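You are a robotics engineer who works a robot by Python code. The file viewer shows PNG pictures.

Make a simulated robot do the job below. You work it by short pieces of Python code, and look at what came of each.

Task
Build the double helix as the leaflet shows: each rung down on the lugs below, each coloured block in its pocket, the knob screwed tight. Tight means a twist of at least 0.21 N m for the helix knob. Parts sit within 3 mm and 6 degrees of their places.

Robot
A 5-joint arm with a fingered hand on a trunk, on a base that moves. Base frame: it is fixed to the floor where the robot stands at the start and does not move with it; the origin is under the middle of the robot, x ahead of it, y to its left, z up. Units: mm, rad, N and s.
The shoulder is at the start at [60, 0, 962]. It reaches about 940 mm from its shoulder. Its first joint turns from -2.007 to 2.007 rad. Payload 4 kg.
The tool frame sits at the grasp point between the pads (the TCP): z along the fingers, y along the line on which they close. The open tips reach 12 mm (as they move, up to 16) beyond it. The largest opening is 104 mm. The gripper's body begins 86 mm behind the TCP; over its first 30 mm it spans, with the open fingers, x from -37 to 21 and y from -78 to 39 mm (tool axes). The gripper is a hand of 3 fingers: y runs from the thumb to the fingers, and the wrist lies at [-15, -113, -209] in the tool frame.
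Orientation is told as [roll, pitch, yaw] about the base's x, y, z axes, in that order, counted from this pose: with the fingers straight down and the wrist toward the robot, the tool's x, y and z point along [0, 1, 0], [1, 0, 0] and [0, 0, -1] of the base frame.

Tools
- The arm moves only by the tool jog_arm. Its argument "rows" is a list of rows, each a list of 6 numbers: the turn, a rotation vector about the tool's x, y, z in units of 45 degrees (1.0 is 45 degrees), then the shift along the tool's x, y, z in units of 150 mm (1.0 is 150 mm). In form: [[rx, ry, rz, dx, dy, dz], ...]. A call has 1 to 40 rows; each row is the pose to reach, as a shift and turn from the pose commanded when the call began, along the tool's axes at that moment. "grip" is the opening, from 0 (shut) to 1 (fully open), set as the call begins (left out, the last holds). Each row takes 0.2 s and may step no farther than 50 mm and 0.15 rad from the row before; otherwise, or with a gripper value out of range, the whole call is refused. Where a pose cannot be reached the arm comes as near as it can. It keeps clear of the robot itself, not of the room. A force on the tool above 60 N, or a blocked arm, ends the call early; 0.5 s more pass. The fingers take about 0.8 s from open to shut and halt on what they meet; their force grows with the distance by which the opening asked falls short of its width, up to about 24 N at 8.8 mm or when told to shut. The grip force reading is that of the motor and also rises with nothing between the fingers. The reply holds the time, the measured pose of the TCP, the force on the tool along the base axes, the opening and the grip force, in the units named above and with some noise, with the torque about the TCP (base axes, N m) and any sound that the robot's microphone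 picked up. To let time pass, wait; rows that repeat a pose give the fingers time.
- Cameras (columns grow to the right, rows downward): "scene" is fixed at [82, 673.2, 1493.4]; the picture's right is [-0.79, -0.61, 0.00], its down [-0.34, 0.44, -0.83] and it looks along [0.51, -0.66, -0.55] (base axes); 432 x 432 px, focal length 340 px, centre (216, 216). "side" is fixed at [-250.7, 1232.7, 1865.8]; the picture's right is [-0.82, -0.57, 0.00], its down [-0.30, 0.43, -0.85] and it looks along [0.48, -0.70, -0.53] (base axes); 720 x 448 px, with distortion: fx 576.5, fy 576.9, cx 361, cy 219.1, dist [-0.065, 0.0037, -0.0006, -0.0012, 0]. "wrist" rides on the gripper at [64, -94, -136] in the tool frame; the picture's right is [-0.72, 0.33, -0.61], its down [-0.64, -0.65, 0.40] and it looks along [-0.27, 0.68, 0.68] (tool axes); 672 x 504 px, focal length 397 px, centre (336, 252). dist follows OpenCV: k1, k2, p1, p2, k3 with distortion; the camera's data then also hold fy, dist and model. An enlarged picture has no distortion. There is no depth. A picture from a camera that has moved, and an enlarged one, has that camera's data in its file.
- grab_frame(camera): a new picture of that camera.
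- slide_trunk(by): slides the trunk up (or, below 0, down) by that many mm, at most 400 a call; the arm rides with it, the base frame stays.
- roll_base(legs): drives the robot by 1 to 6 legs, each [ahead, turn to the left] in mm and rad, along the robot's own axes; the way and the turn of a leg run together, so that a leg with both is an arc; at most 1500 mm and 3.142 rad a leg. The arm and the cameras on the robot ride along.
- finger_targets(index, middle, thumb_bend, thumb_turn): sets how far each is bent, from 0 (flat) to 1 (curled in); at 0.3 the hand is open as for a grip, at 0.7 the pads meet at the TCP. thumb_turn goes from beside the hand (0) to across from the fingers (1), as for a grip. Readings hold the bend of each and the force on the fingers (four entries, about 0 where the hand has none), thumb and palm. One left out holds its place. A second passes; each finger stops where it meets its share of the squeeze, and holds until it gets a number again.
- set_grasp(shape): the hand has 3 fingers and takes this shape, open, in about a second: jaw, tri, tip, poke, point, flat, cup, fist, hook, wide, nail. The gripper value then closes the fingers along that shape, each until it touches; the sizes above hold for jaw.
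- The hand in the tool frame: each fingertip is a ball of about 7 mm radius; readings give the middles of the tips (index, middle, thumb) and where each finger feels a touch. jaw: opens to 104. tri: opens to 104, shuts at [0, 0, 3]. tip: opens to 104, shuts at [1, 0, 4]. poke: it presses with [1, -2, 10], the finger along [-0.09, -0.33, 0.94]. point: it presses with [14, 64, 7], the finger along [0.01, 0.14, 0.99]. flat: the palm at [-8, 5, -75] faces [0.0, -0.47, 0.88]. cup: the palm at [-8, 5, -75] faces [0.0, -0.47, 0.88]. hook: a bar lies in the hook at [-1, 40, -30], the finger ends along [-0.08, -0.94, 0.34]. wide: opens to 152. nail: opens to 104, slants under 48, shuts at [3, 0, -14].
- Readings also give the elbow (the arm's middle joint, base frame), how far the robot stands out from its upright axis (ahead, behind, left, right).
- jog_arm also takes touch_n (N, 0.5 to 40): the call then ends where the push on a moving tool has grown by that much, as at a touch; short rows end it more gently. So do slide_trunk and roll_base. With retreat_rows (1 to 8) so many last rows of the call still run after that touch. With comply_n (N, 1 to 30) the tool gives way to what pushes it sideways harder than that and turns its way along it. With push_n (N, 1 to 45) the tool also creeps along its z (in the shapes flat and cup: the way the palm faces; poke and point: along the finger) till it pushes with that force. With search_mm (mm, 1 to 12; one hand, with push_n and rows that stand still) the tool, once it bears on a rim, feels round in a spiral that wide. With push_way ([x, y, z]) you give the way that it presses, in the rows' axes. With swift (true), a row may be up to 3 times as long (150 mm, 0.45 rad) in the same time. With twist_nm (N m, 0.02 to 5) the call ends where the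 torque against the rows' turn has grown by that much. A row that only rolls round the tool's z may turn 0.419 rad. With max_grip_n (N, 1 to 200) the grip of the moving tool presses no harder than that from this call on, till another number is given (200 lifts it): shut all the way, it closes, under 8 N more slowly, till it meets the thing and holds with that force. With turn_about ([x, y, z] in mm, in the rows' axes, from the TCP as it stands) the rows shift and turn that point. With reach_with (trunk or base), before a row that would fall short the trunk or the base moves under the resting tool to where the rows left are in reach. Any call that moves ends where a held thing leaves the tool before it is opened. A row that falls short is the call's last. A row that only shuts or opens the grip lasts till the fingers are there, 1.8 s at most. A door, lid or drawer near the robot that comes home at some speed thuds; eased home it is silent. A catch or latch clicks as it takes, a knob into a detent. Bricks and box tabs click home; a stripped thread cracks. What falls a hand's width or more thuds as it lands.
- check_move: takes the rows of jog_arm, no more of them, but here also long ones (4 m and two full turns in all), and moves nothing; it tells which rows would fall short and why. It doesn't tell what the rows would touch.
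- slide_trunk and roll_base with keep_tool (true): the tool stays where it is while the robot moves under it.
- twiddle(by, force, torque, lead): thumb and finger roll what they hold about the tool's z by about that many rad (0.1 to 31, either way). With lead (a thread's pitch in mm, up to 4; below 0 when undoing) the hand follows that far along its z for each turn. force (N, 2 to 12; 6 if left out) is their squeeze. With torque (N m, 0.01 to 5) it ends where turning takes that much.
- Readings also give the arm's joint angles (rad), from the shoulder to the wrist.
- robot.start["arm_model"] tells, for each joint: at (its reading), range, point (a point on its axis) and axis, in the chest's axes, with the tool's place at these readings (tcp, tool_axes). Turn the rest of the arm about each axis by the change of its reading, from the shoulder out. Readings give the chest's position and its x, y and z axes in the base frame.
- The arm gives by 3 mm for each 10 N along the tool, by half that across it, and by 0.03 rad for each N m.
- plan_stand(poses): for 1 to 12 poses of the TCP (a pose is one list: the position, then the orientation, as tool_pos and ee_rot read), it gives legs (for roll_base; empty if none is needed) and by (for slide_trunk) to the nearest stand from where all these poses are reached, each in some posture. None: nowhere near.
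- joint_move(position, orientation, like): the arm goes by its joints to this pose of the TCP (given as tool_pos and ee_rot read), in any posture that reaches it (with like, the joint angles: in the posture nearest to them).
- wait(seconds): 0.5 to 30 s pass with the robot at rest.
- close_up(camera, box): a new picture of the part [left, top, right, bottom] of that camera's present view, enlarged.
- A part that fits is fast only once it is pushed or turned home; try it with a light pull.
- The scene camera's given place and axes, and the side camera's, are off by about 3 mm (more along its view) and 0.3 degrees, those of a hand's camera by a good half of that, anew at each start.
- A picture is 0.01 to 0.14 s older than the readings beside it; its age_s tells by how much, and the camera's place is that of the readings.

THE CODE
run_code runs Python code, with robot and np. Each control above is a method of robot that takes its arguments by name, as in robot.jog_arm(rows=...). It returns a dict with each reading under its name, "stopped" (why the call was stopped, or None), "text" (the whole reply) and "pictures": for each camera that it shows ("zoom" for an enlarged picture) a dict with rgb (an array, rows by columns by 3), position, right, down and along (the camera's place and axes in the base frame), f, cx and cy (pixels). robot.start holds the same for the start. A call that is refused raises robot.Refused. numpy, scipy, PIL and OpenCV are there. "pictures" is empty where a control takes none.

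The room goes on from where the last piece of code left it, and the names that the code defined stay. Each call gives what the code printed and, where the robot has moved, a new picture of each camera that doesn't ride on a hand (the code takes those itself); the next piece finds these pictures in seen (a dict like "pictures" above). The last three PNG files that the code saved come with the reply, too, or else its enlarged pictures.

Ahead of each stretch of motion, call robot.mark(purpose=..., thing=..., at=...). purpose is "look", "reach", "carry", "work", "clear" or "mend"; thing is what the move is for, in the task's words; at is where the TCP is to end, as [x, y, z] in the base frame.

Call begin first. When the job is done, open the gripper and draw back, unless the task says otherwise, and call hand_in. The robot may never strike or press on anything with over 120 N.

Request:
begin()

```text
The code runs in /workdir/runs/start0.
t: 0.0
tool_pos: [308.2, -572.6, 1019.7]
ee_rot: [0.008, 0.0, -1.196]
ft_force: [-0.2, -1.0, -0.4]
wrist_torque: [0.01, 0.0, 0.02]
opening: 103.6
grip_force: 0.1
shape: jaw
bend: [0.3, 0.3, 0.3, 0.97]
finger forces: [0.0, 0.1, 0.0, 0.1, 0.0, 0.1]
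fingertips: [[5.3, 57.8, 3.0], [-10.8, 59.6, 4.0], [-0.5, -58.7, 1.1]]
joint angles: [1.187, 0.361, 0.0, 1.419, 0.0, 0.714, 0.01]
elbow: [118.9, -146.7, 1266.7]
trunk travel left (down, up): [-475.0, 515.0]
robot x, y, heading: [2.2, 0.8, 0.004]
stands out: [345.0, 286.0, 326.0, 650.0]
chest position: [-0.2, -0.7, 962.5]
chest axes: [[1.0, 0.0, 0.0], [0.0, 1.0, 0.0001], [0.0, -0.0001, 1.0]]
at 0 s; pictures: scene, side
```

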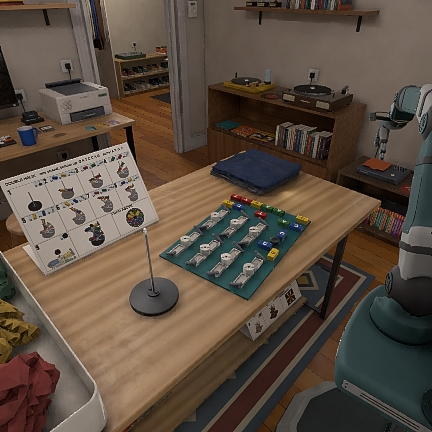

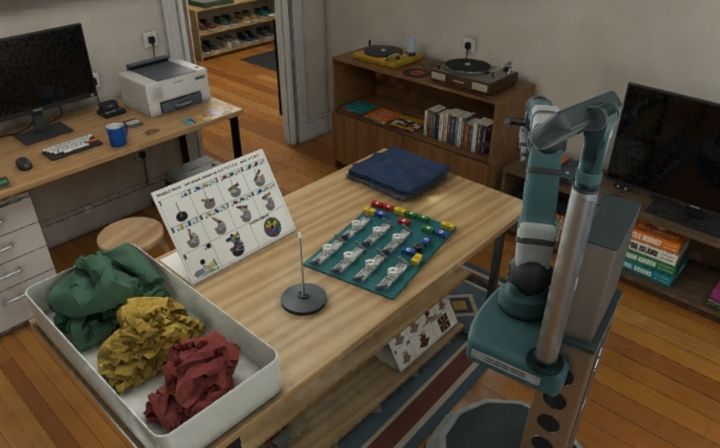

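```python
import PIL.Image as I, json
print({k:(v if k!='pictures' else list(v.keys())) for k,v in robot.start.items()})
def sv(p,name,scale=1):
    im=I.fromarray(np.asarray(p['rgb']).astype(np.uint8))
    if scale!=1: im=im.resize((int(im.width*scale),int(im.height*scale)),I.LANCZOS)
    im.save(name)
r=robot.close_up(camera='scene',box=[0,135,165,280]); 
z=r['pictures']['zoom']; print({k:v for k,v in z.items() if k!='rgb'}, z['rgb'].shape)
sv(z,'leaf.png')
r=robot.close_up(camera='scene',box=[155,180,320,305]); sv(r['pictures']['zoom'],'mat.png')
```

```text
{'stopped': None, 'text': 't: 0.0\ntool_pos: [308.2, -572.6, 1019.7]\nee_rot: [0.008, 0.0, -1.196]\nft_force: [-0.2, -1.0, -0.4]\nwrist_torque: [0.01, 0.0, 0.02]\nopening: 103.6\ngrip_force: 0.1\nshape: jaw\nbend: [0.3, 0.3, 0.3, 0.97]\nfinger forces: [0.0, 0.1, 0.0, 0.1, 0.0, 0.1]\nfingertips: [[5.3, 57.8, 3.0], [-10.8, 59.6, 4.0], [-0.5, -58.7, 1.1]]\njoint angles: [1.187, 0.361, 0.0, 1.419, 0.0, 0.714, 0.01]\nelbow: [118.9, -146.7, 1266.7]\ntrunk travel left (down, up): [-475.0, 515.0]\nrobot x, y, heading: [2.2, 0.8, 0.004]\nstands out: [345.0, 286.0, 326.0, 650.0]\nchest position: [-0.2, -0.7, 962.5]\nchest axes: [[1.0, 0.0, 0.0], [0.0, 1.0, 0.0001], [0.0, -0.0001, 1.0]]', 't': 0.0, 'tool_pos': [308.2, -572.6, 1019.7], 'ee_rot': [0.008, 0.0, -1.196], 'ft_force': [-0.2, -1.0, -0.4], 'wrist_torque': [0.01, 0.0, 0.02], 'opening': 103.6, 'grip_force': 0.1, 'shape': 'jaw', 'bend': [0.3, 0.3, 0.3, 0.97], 'finger forces': [0.0, 0.1, 0.0, 0.1, 0.0, 0.1], 'fingertips': [[5.3, 57.8, 3.0], [-10.8, 59.6, 4.0], [-0.5, -58.7, 1.1]], 'joint angles': [1.187, 0.361, 0.0, 1.419, 0.0, 0.714, 0.01], 'elbow': [118.9, -146.7, 1266.7], 'trunk travel left (down, up)': [-475.0, 515.0], 'robot x, y, heading': [2.2, 0.8, 0.004], 'stands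 out': [345.0, 286.0, 326.0, 650.0], 'chest position': [-0.2, -0.7, 962.5], 'chest axes': [[1.0, 0.0, 0.0], [0.0, 1.0, 0.0001], [0.0, -0.0001, 1.0]], 'pictures': ['scene', 'wrist', 'side'], 'arm_model': {'at': [1.18647, 0.36198, 0.0, 1.4193, 0.0, 0.71454, 0.011], 'range': [[-1.95477, 1.95477], [-0.31416, 2.70526], [0.0, 0.0], [0.03491, 2.56563], [0.0, 0.0], [-2.00713, 2.00713], [-3.00197, 3.00197]], 'point': [[60.0, 0.1, -99.9], [60.0, 0.1, 0.1], [73.5, -33.4, 95.3], [118.2, -143.7, 304.2], [162.7, -253.9, 317.1], [251.1, -472.5, 266.7], [266.9, -511.6, 210.8]], 'axis': [[0.0, -0.0001, -1.0], [0.927, 0.375, 0.0], [0.0, 0.0, 0.0], [0.927, 0.375, 0.0], [0.0, 0.0, 0.0], [0.927, 0.375, 0.0], [0.2257, -0.558, -0.7985]], 'slides': [False, False, False, False, False, False, False], 'tcp': [308.1, -572.0, 57.6], 'tool_axes': [[0.9303, 0.3668, 0.0066], [0.3668, -0.9303, 0.0001], [0.0062, 0.0023, -1.0]]}}
{'position': array([  82. ,  673.2, 1493.4]), 'right': array([-0.7947, -0.607 ,  0.    ]), 'down': array([-0.3359,  0.4398, -0.8329]), 'along': array([ 0.5056, -0.6619, -0.5534]), 'f': 889.8, 'cx': 565.5, 'cy': 238.3, 'age_s': 0.101} (432, 432, 3)
at 0 s; pictures: leaf.png, mat.png
```

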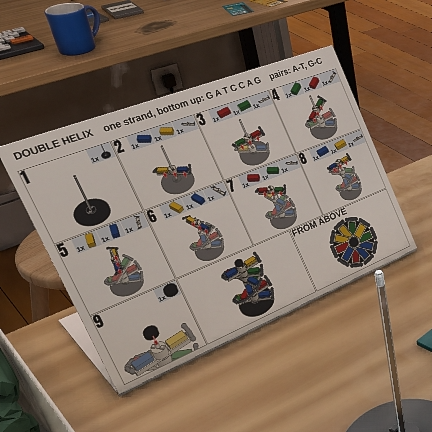

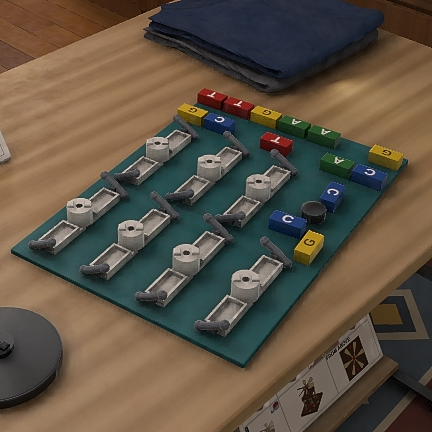

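```python
def cu(cam,box,name=None,scale=2):
    r=robot.close_up(camera=cam,box=box); z=r['pictures']['zoom']
    if name: sv(z,name,scale)
    return z
a=cu('scene',[0,160,72,232],'l1.png')
b=cu('scene',[50,148,122,220],'l2.png')
c=cu('scene',[85,145,157,217],'l3.png')
```

```text
at 0 s; pictures: l1.png, l2.png, l3.png
```

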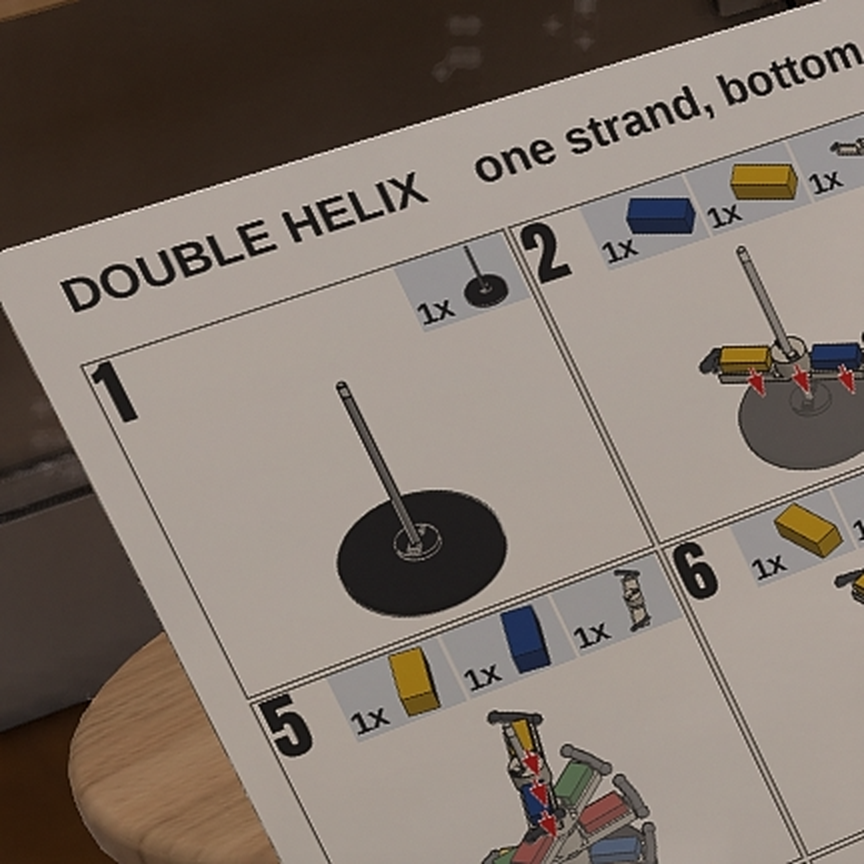

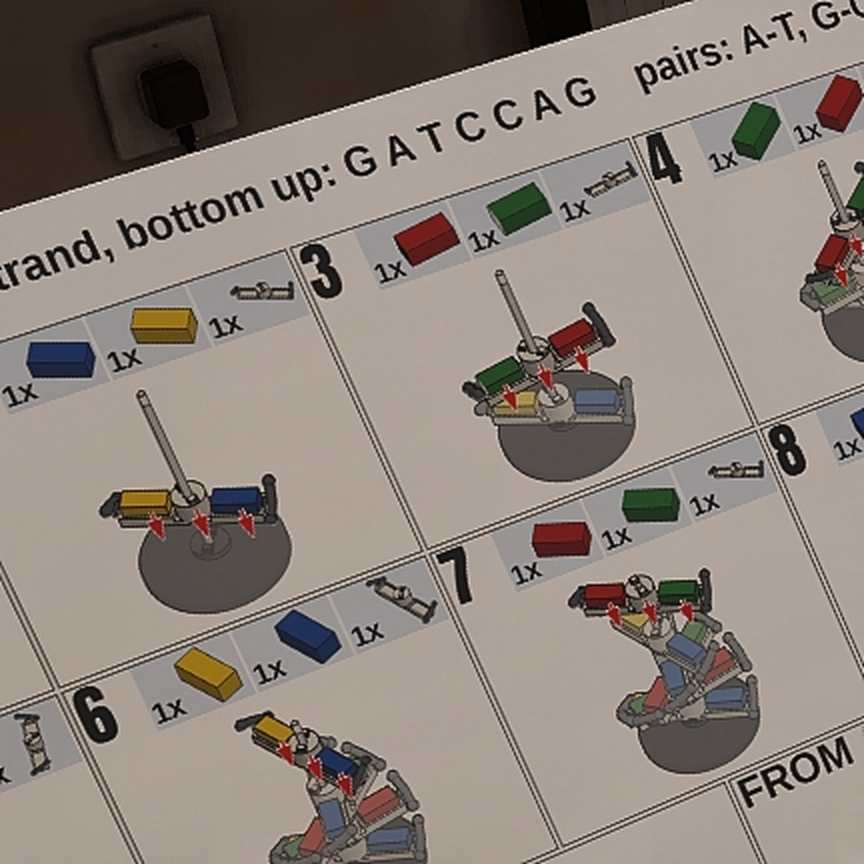

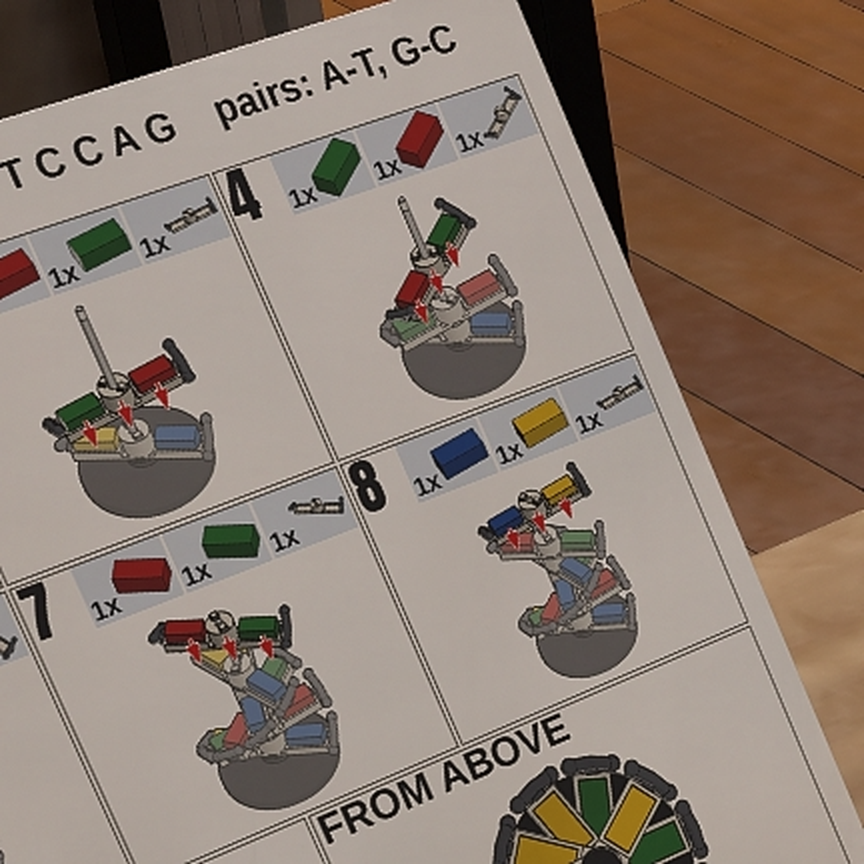

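```python
a=cu('scene',[12,205,84,277],'l1.png')
b=cu('scene',[55,190,127,262],'l2.png')
c=cu('scene',[95,180,167,252],'l3.png')
```

```text
at 0 s; pictures: l1.png, l2.png, l3.png
```

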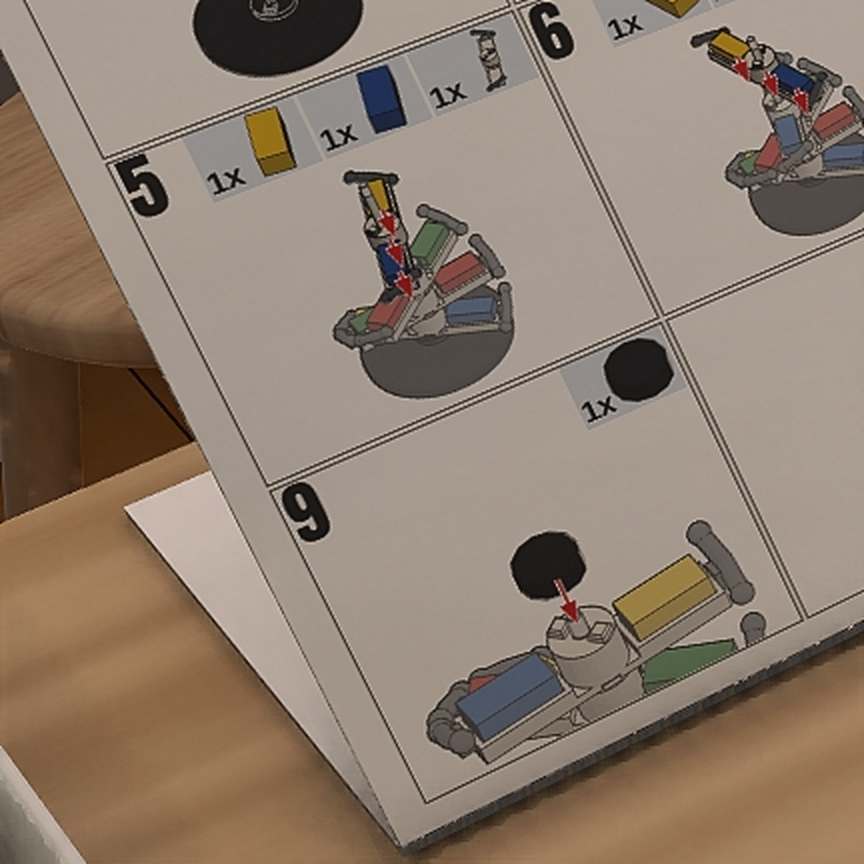

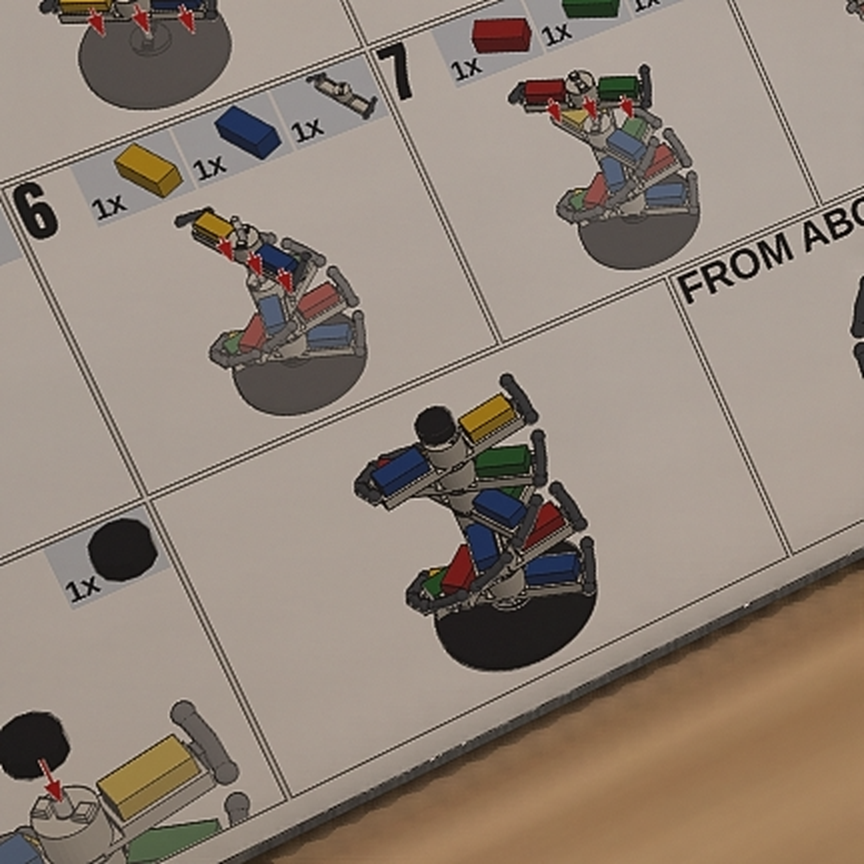

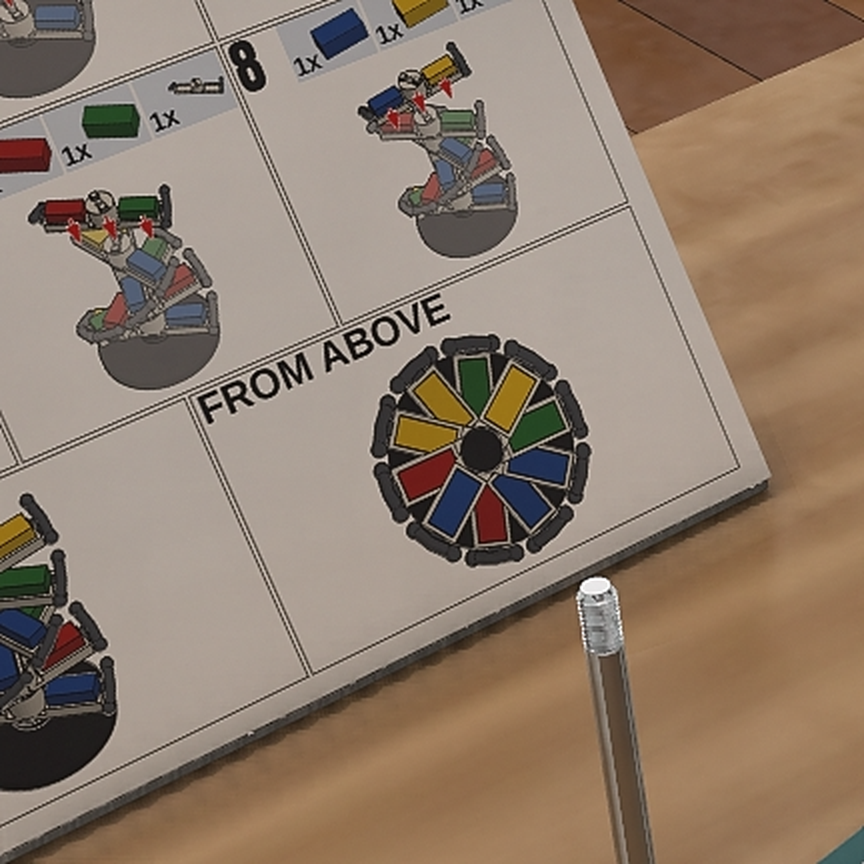

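```python
a=cu('scene',[160,215,232,287],'l1.png')
b=cu('scene',[205,225,277,297],'l2.png')
c=cu('scene',[118,250,190,322],'l3.png')
```

```text
at 0 s; pictures: l1.png, l2.png, l3.png
```

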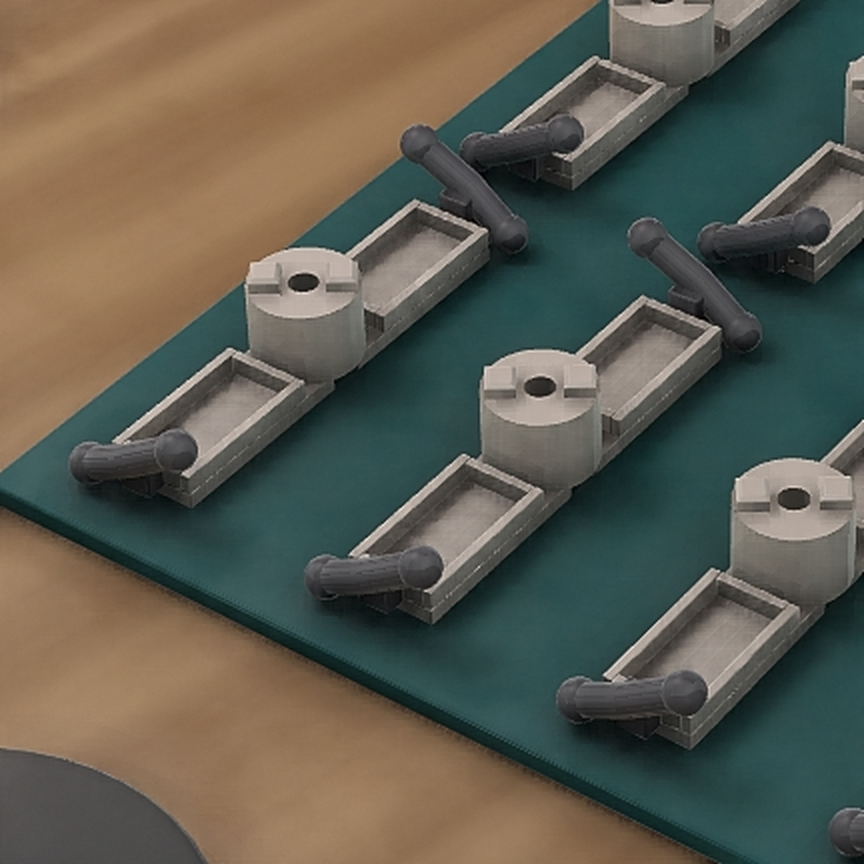

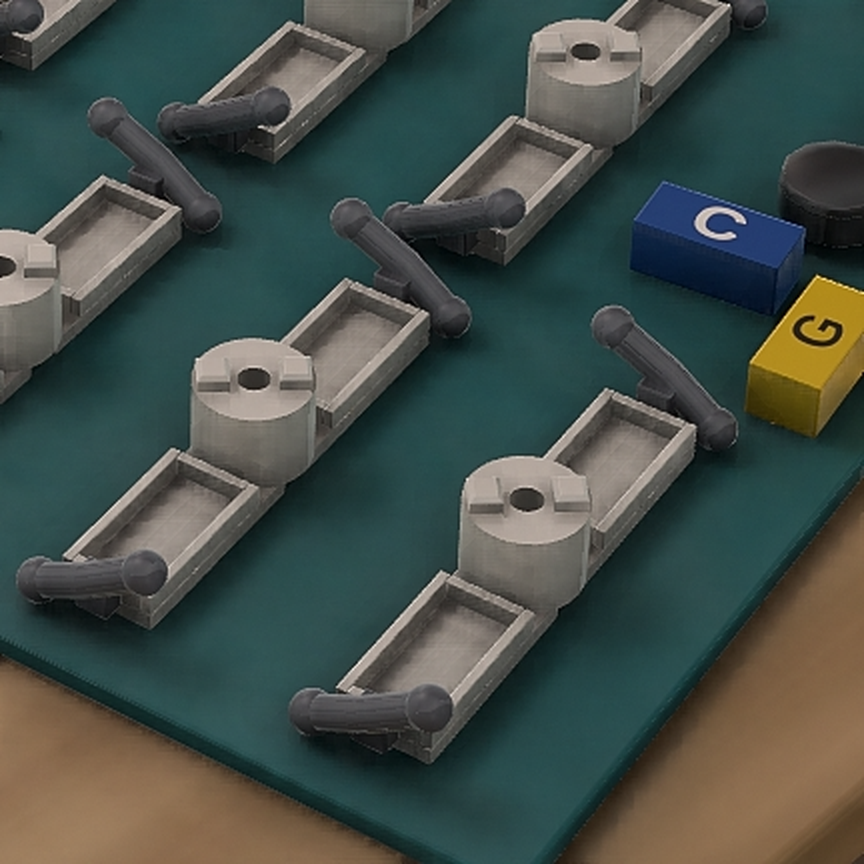

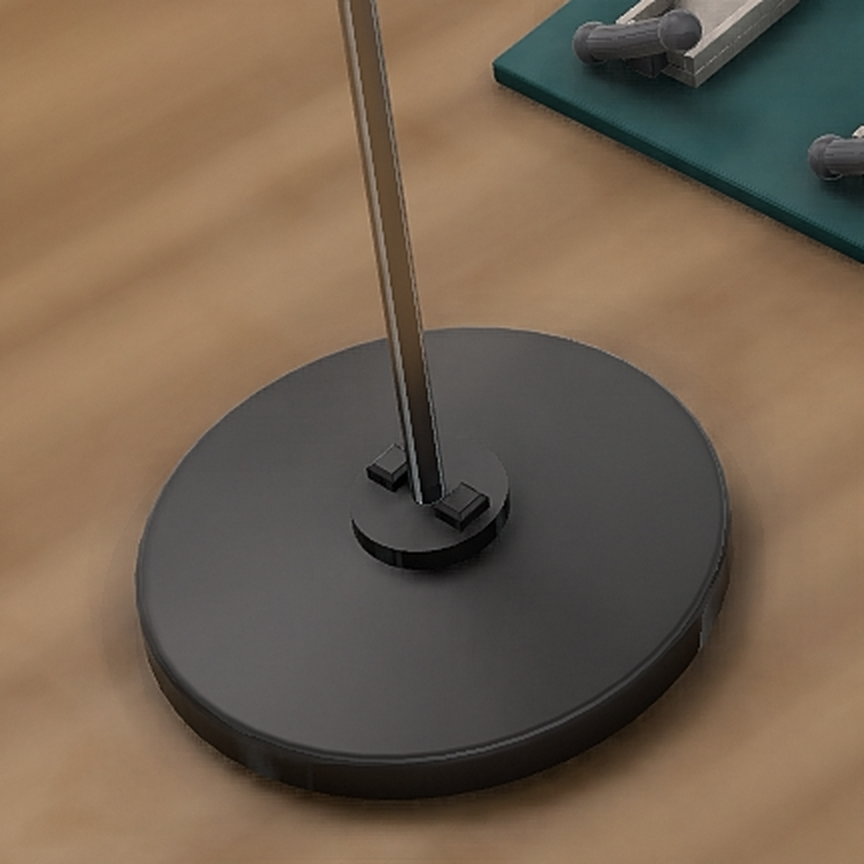

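```python
a=cu('scene',[205,180,277,252],'l1.png')
b=cu('scene',[245,195,317,267],'l2.png')
sv(robot.start['pictures']['wrist'],'l3.png')
```

```text
at 0 s; pictures: l1.png, l2.png, l3.png
```

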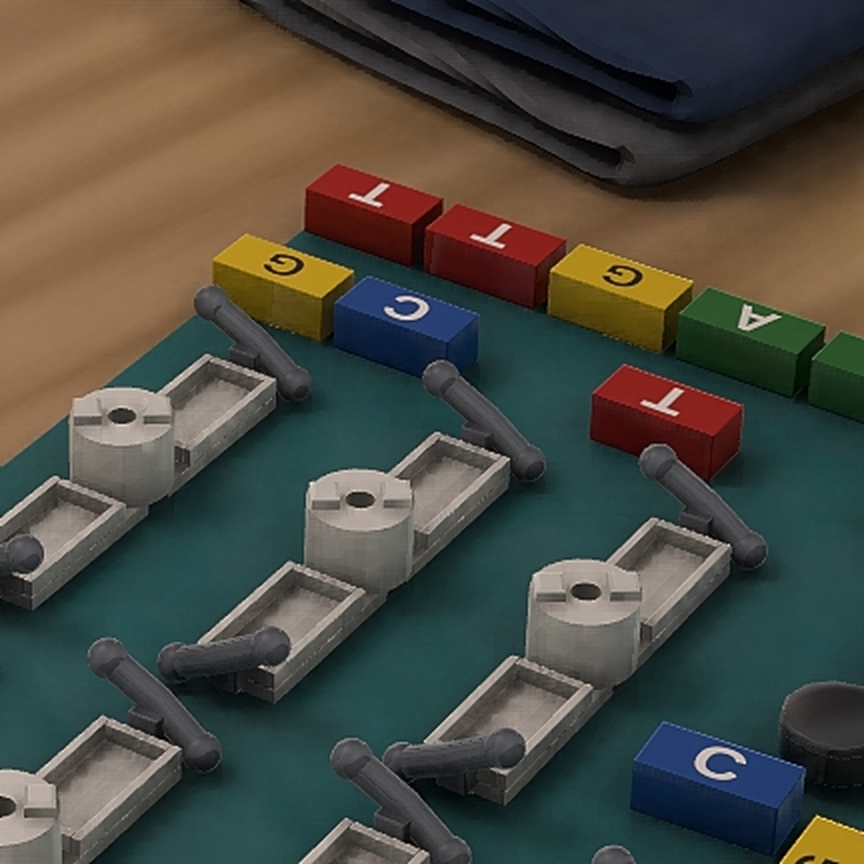

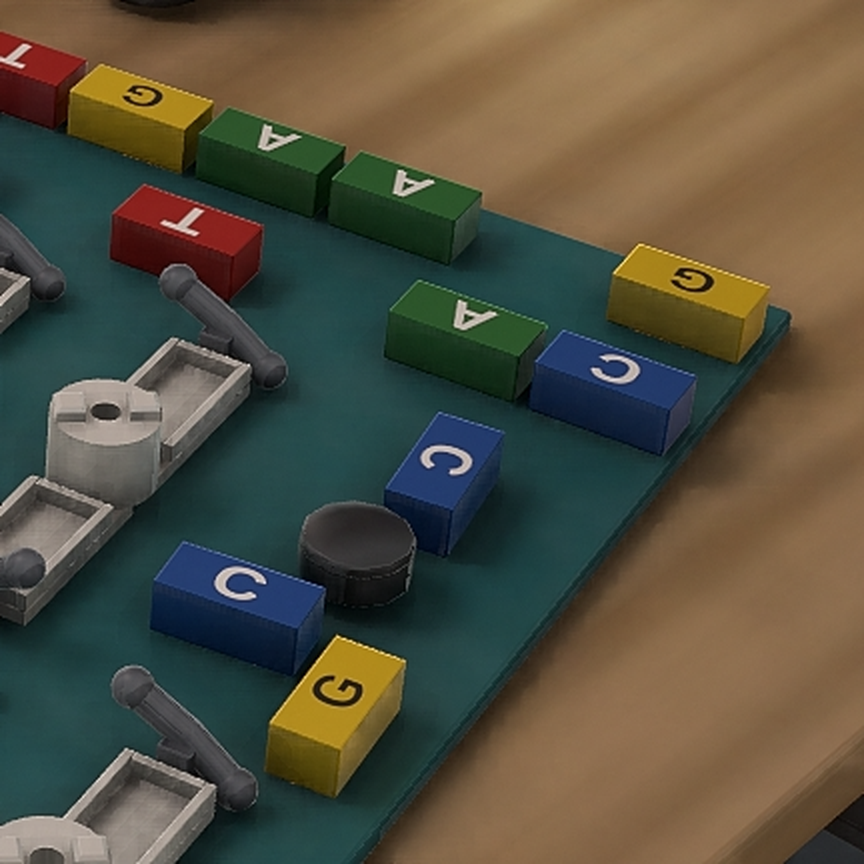

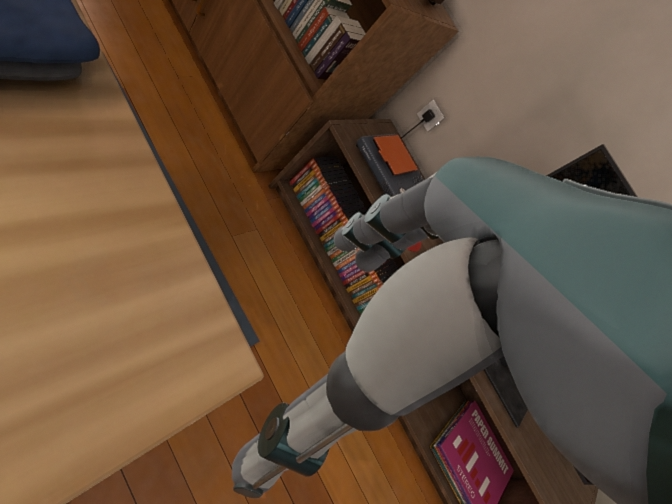

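```python
import time, cv2, pickle
def cam(p): return {k:(np.array(v,float) if k in('position','right','down','along') else v) for k,v in p.items()}
def ray(p,u,v):
    d=np.array(p['along'])+np.array(p['right'])*(u-p['cx'])/p['f']+np.array(p['down'])*(v-p['cy'])/p['f']
    return np.array(p['position'],float), d/np.linalg.norm(d)
def onz(p,u,v,z):
    o,d=ray(p,u,v); return o+d*(z-o[2])/d[2]
def proj(p,X):
    X=np.asarray(X,float)-np.array(p['position'])
    w=X@np.array(p['along'])
    return np.stack([p['cx']+p['f']*(X@np.array(p['right']))/w, p['cy']+p['f']*(X@np.array(p['down']))/w],-1)
def tri(rays):
    A=np.zeros((3,3));b=np.zeros(3)
    for o,d in rays:
        M=np.eye(3)-np.outer(d,d);A+=M;b+=M@o
    X=np.linalg.solve(A,b)
    return X,[round(float(np.linalg.norm(np.cross(X-o,d))),2) for o,d in rays]
for k,p in robot.start['pictures'].items(): print(k,{a:b for a,b in p.items() if a!='rgb'})
zs=cu('scene',[345,166,417,238],'l1.png')
zw=cu('wrist',[206,335,318,419],'l2.png',1)
print({a:b for a,b in zs.items() if a!='rgb'},{a:b for a,b in zw.items() if a!='rgb'},zw['rgb'].shape)
zd=cu('side',[240,180,480,330],'l3.png',2)
print({a:b for a,b in zd.items() if a!='rgb'},zd['rgb'].shape)
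```

```text
scene {'position': array([  82. ,  673.2, 1493.4]), 'right': array([-0.7947, -0.607 ,  0.    ]), 'down': array([-0.3359,  0.4398, -0.8329]), 'along': array([ 0.5056, -0.6619, -0.5534]), 'f': 339.9, 'cx': 216.0, 'cy': 216.0, 'age_s': 0.101}
wrist {'position': array([ 332.4, -461.7, 1155.7]), 'right': array([-0.5539, -0.5675,  0.6092]), 'down': array([-0.8326,  0.3744, -0.4082]), 'along': array([ 0.0035, -0.7333, -0.6799]), 'f': 396.7, 'cx': 336.0, 'cy': 252.0, 'age_s': 0.036}
side {'position': array([-250.7, 1232.7, 1865.8]), 'right': array([-0.8249, -0.5652,  0.    ]), 'down': array([-0.2974,  0.434 , -0.8504]), 'along': array([ 0.4807, -0.7015, -0.5261]), 'f': 576.5, 'cx': 361.0, 'cy': 219.1, 'fy': 576.9, 'dist': array([-0.065 ,  0.0037, -0.0006, -0.0012,  0.    ]), 'model': 'radial', 'age_s': 0.07}
{'position': array([  82. ,  673.2, 1493.4]), 'right': array([-0.7947, -0.607 ,  0.    ]), 'down': array([-0.3359,  0.4398, -0.8329]), 'along': array([ 0.5056, -0.6619, -0.5534]), 'f': 2039.1, 'cx': -774.0, 'cy': 300.0, 'age_s': 0.101} {'position': array([ 332.4, -461.7, 1155.7]), 'right': array([-0.5539, -0.5675,  0.6092]), 'down': array([-0.8326,  0.3744, -0.4082]), 'along': array([ 0.0035, -0.7333, -0.6799]), 'f': 2380.0, 'cx': 780.0, 'cy': -498.0, 'age_s': 0.036} (504, 672, 3)
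{'position': array([-250.7, 1232.7, 1865.8]), 'right': array([-0.8249, -0.5652,  0.    ]), 'down': array([-0.2974,  0.434 , -0.8504]), 'along': array([ 0.4807, -0.7015, -0.5261]), 'f': 1719.9, 'cx': 362.6, 'cy': 117.1, 'age_s': 0.07} (450, 720, 3)
at 0 s; pictures: l1.png, l2.png, l3.png
```

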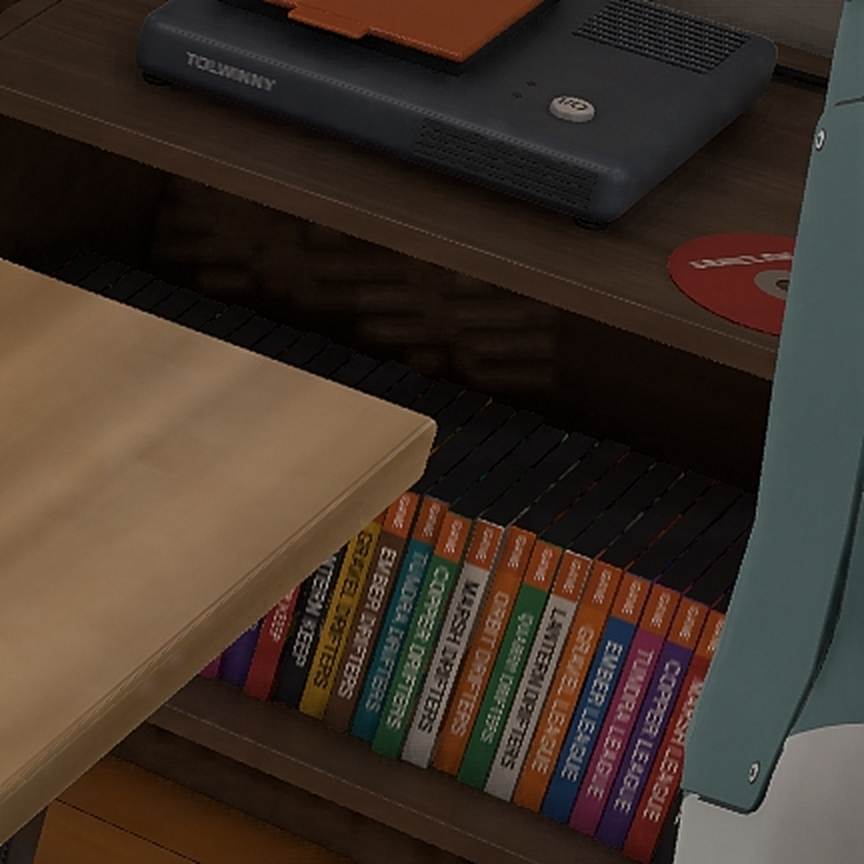

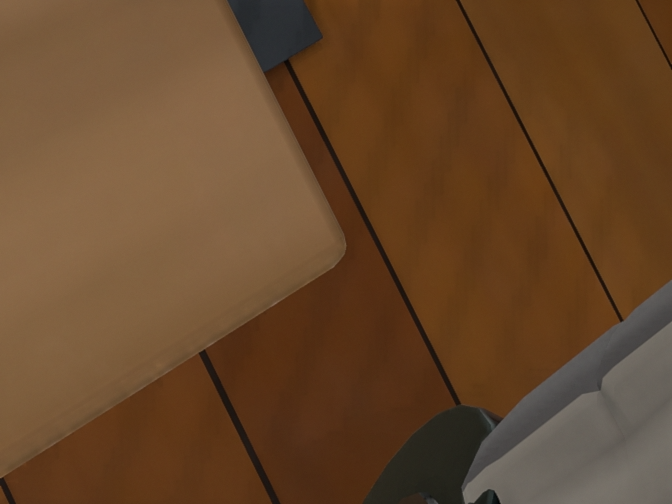

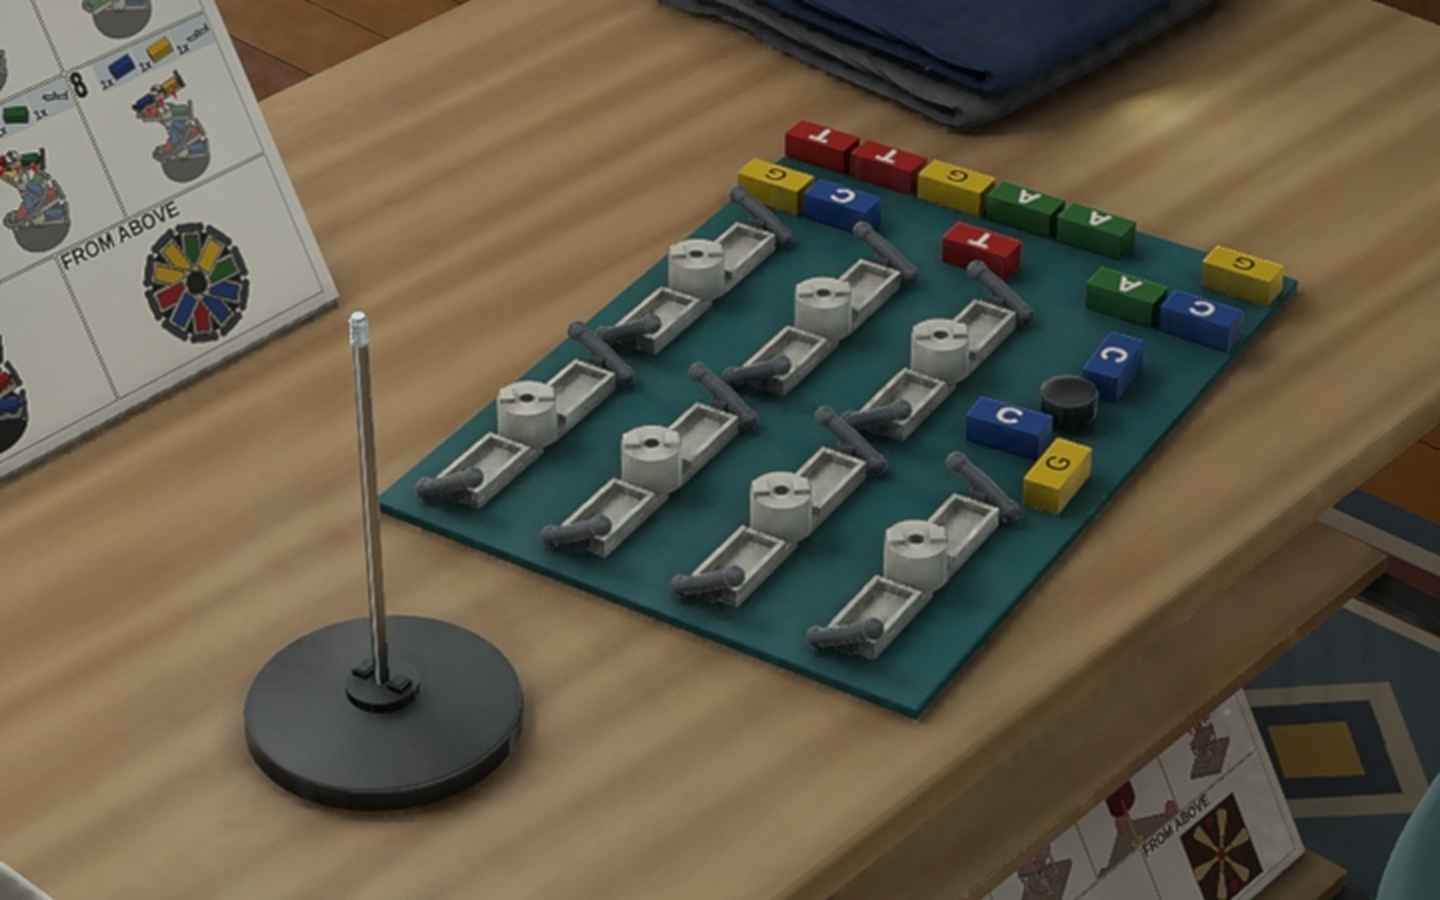

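```python
X,e=tri([ray(zs,436/2,420/2),ray(zw,345,245)]); print(X,e)
zt=X[2]
sc=robot.start['pictures']['scene']
def ortho(p,x0,x1,y0,y1,z,s):
    # image: up = +x, left = +y
    xs=np.arange(x1,x0,-1/s); ys=np.arange(y1,y0,-1/s)
    Y,Xx=np.meshgrid(ys,xs)
    P=np.stack([Xx,Y,np.full_like(Xx,z)],-1)
    uv=proj(p,P).astype(np.float32)-0.5
    return cv2.remap(np.asarray(p['rgb']).astype(np.uint8),uv[...,0],uv[...,1],cv2.INTER_CUBIC)
def grid(im,x0,x1,y0,y1,s,step):
    im=im.copy()
    for x in range(int(np.ceil(x0/step)*step),x1,step):
        r=int((x1-x)*s); cv2.line(im,(0,r),(im.shape[1],r),(255,255,0),1); cv2.putText(im,str(x),(2,r-2),0,0.4,(255,255,255),1)
    for y in range(int(np.ceil(y0/step)*step),y1,step):
        c=int((y1-y)*s); cv2.line(im,(c,0),(c,im.shape[0]),(255,255,0),1); cv2.putText(im,str(y),(c+2,12),0,0.4,(255,255,255),1)
    return im
I.fromarray(grid(ortho(sc,200,1200,-700,800,zt,0.8),200,1200,-700,800,0.8,100)).save('l1.png')
sd=robot.close_up(camera='side',box=[0,0,720,448])['pictures']['zoom']
I.fromarray(grid(ortho(sd,-1200,2000,-2000,1200,0,0.3),-1200,2000,-2000,1200,0.3,200)).save('l2.png')
I.fromarray(grid(ortho(sd,0,1300,-800,1000,zt,0.6),0,1300,-800,1000,0.6,100)).save('l3.png')
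```

```text
[ 267.68697187 -671.30475133  781.41379194] [1.55, 1.55]
at 0 s; pictures: l1.png, l2.png, l3.png
```

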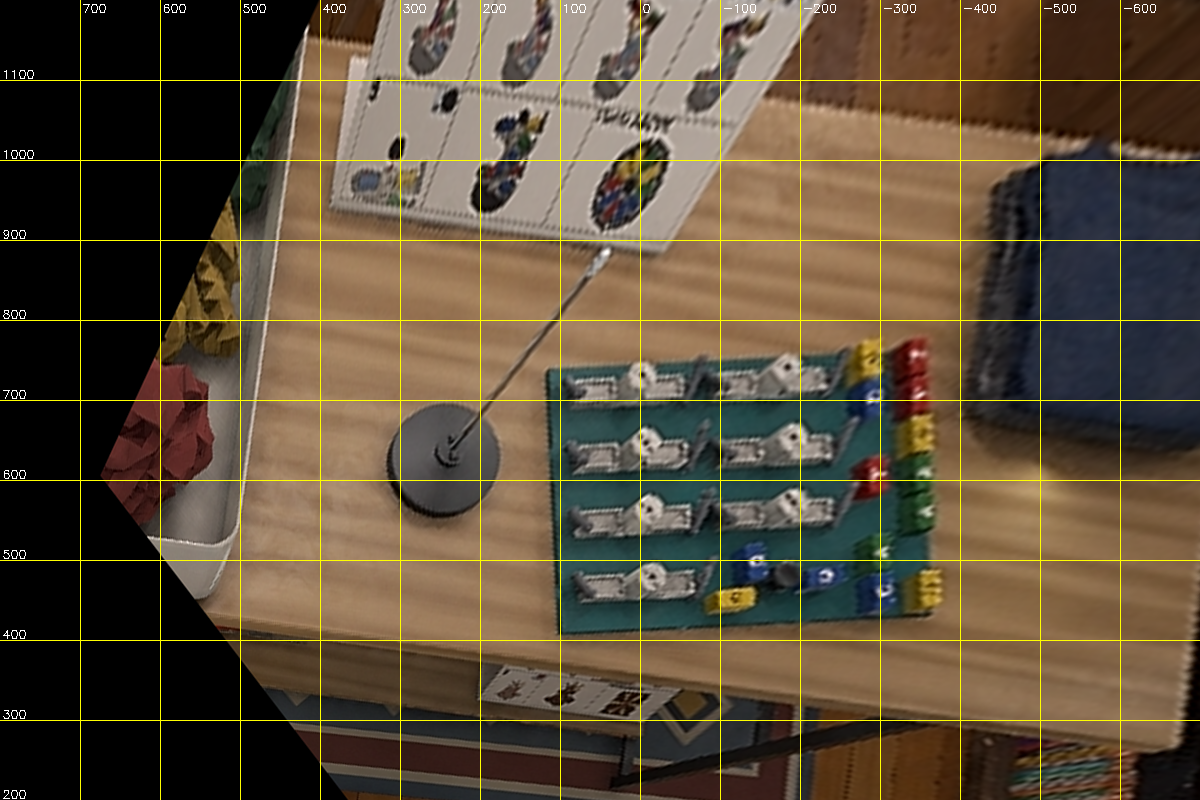

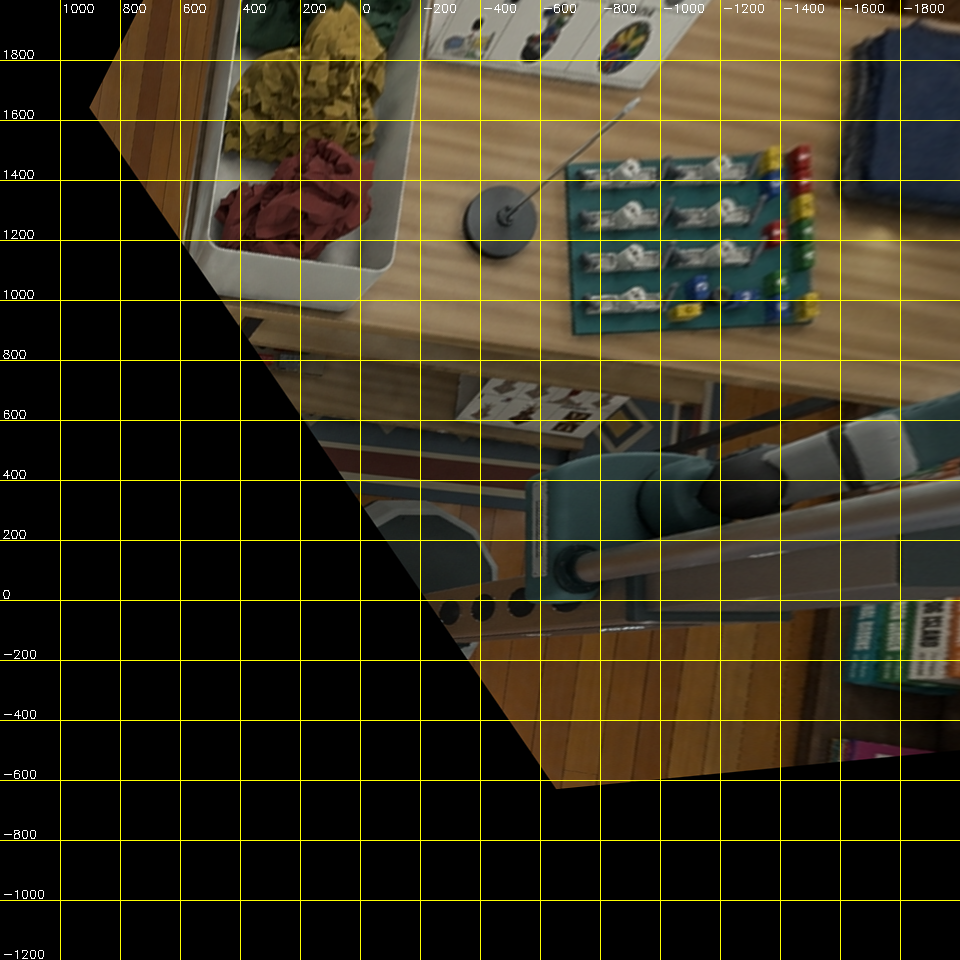

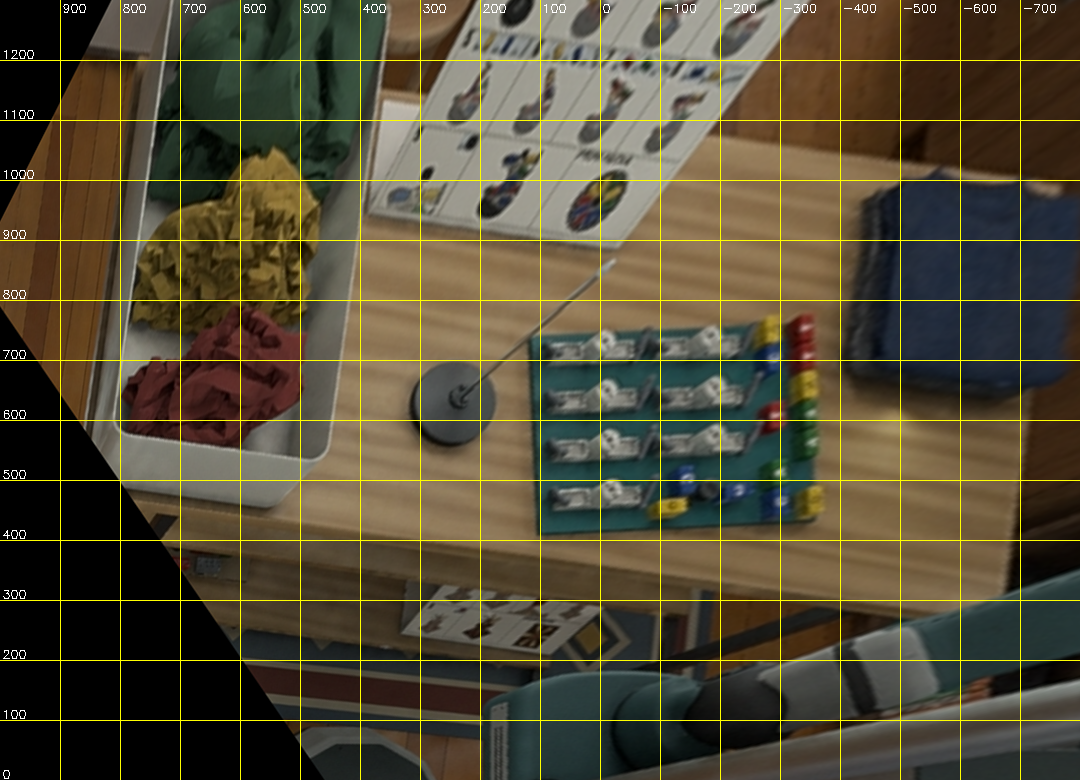

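```python
zh=cu('scene',[360,84,432,156],'l1.png')
zh2=cu('scene',[360,120,432,192],'l2.png')
zb=cu('scene',[230,230,432,432],'l3.png')
```

```text
at 0 s; pictures: l1.png, l2.png, l3.png
```

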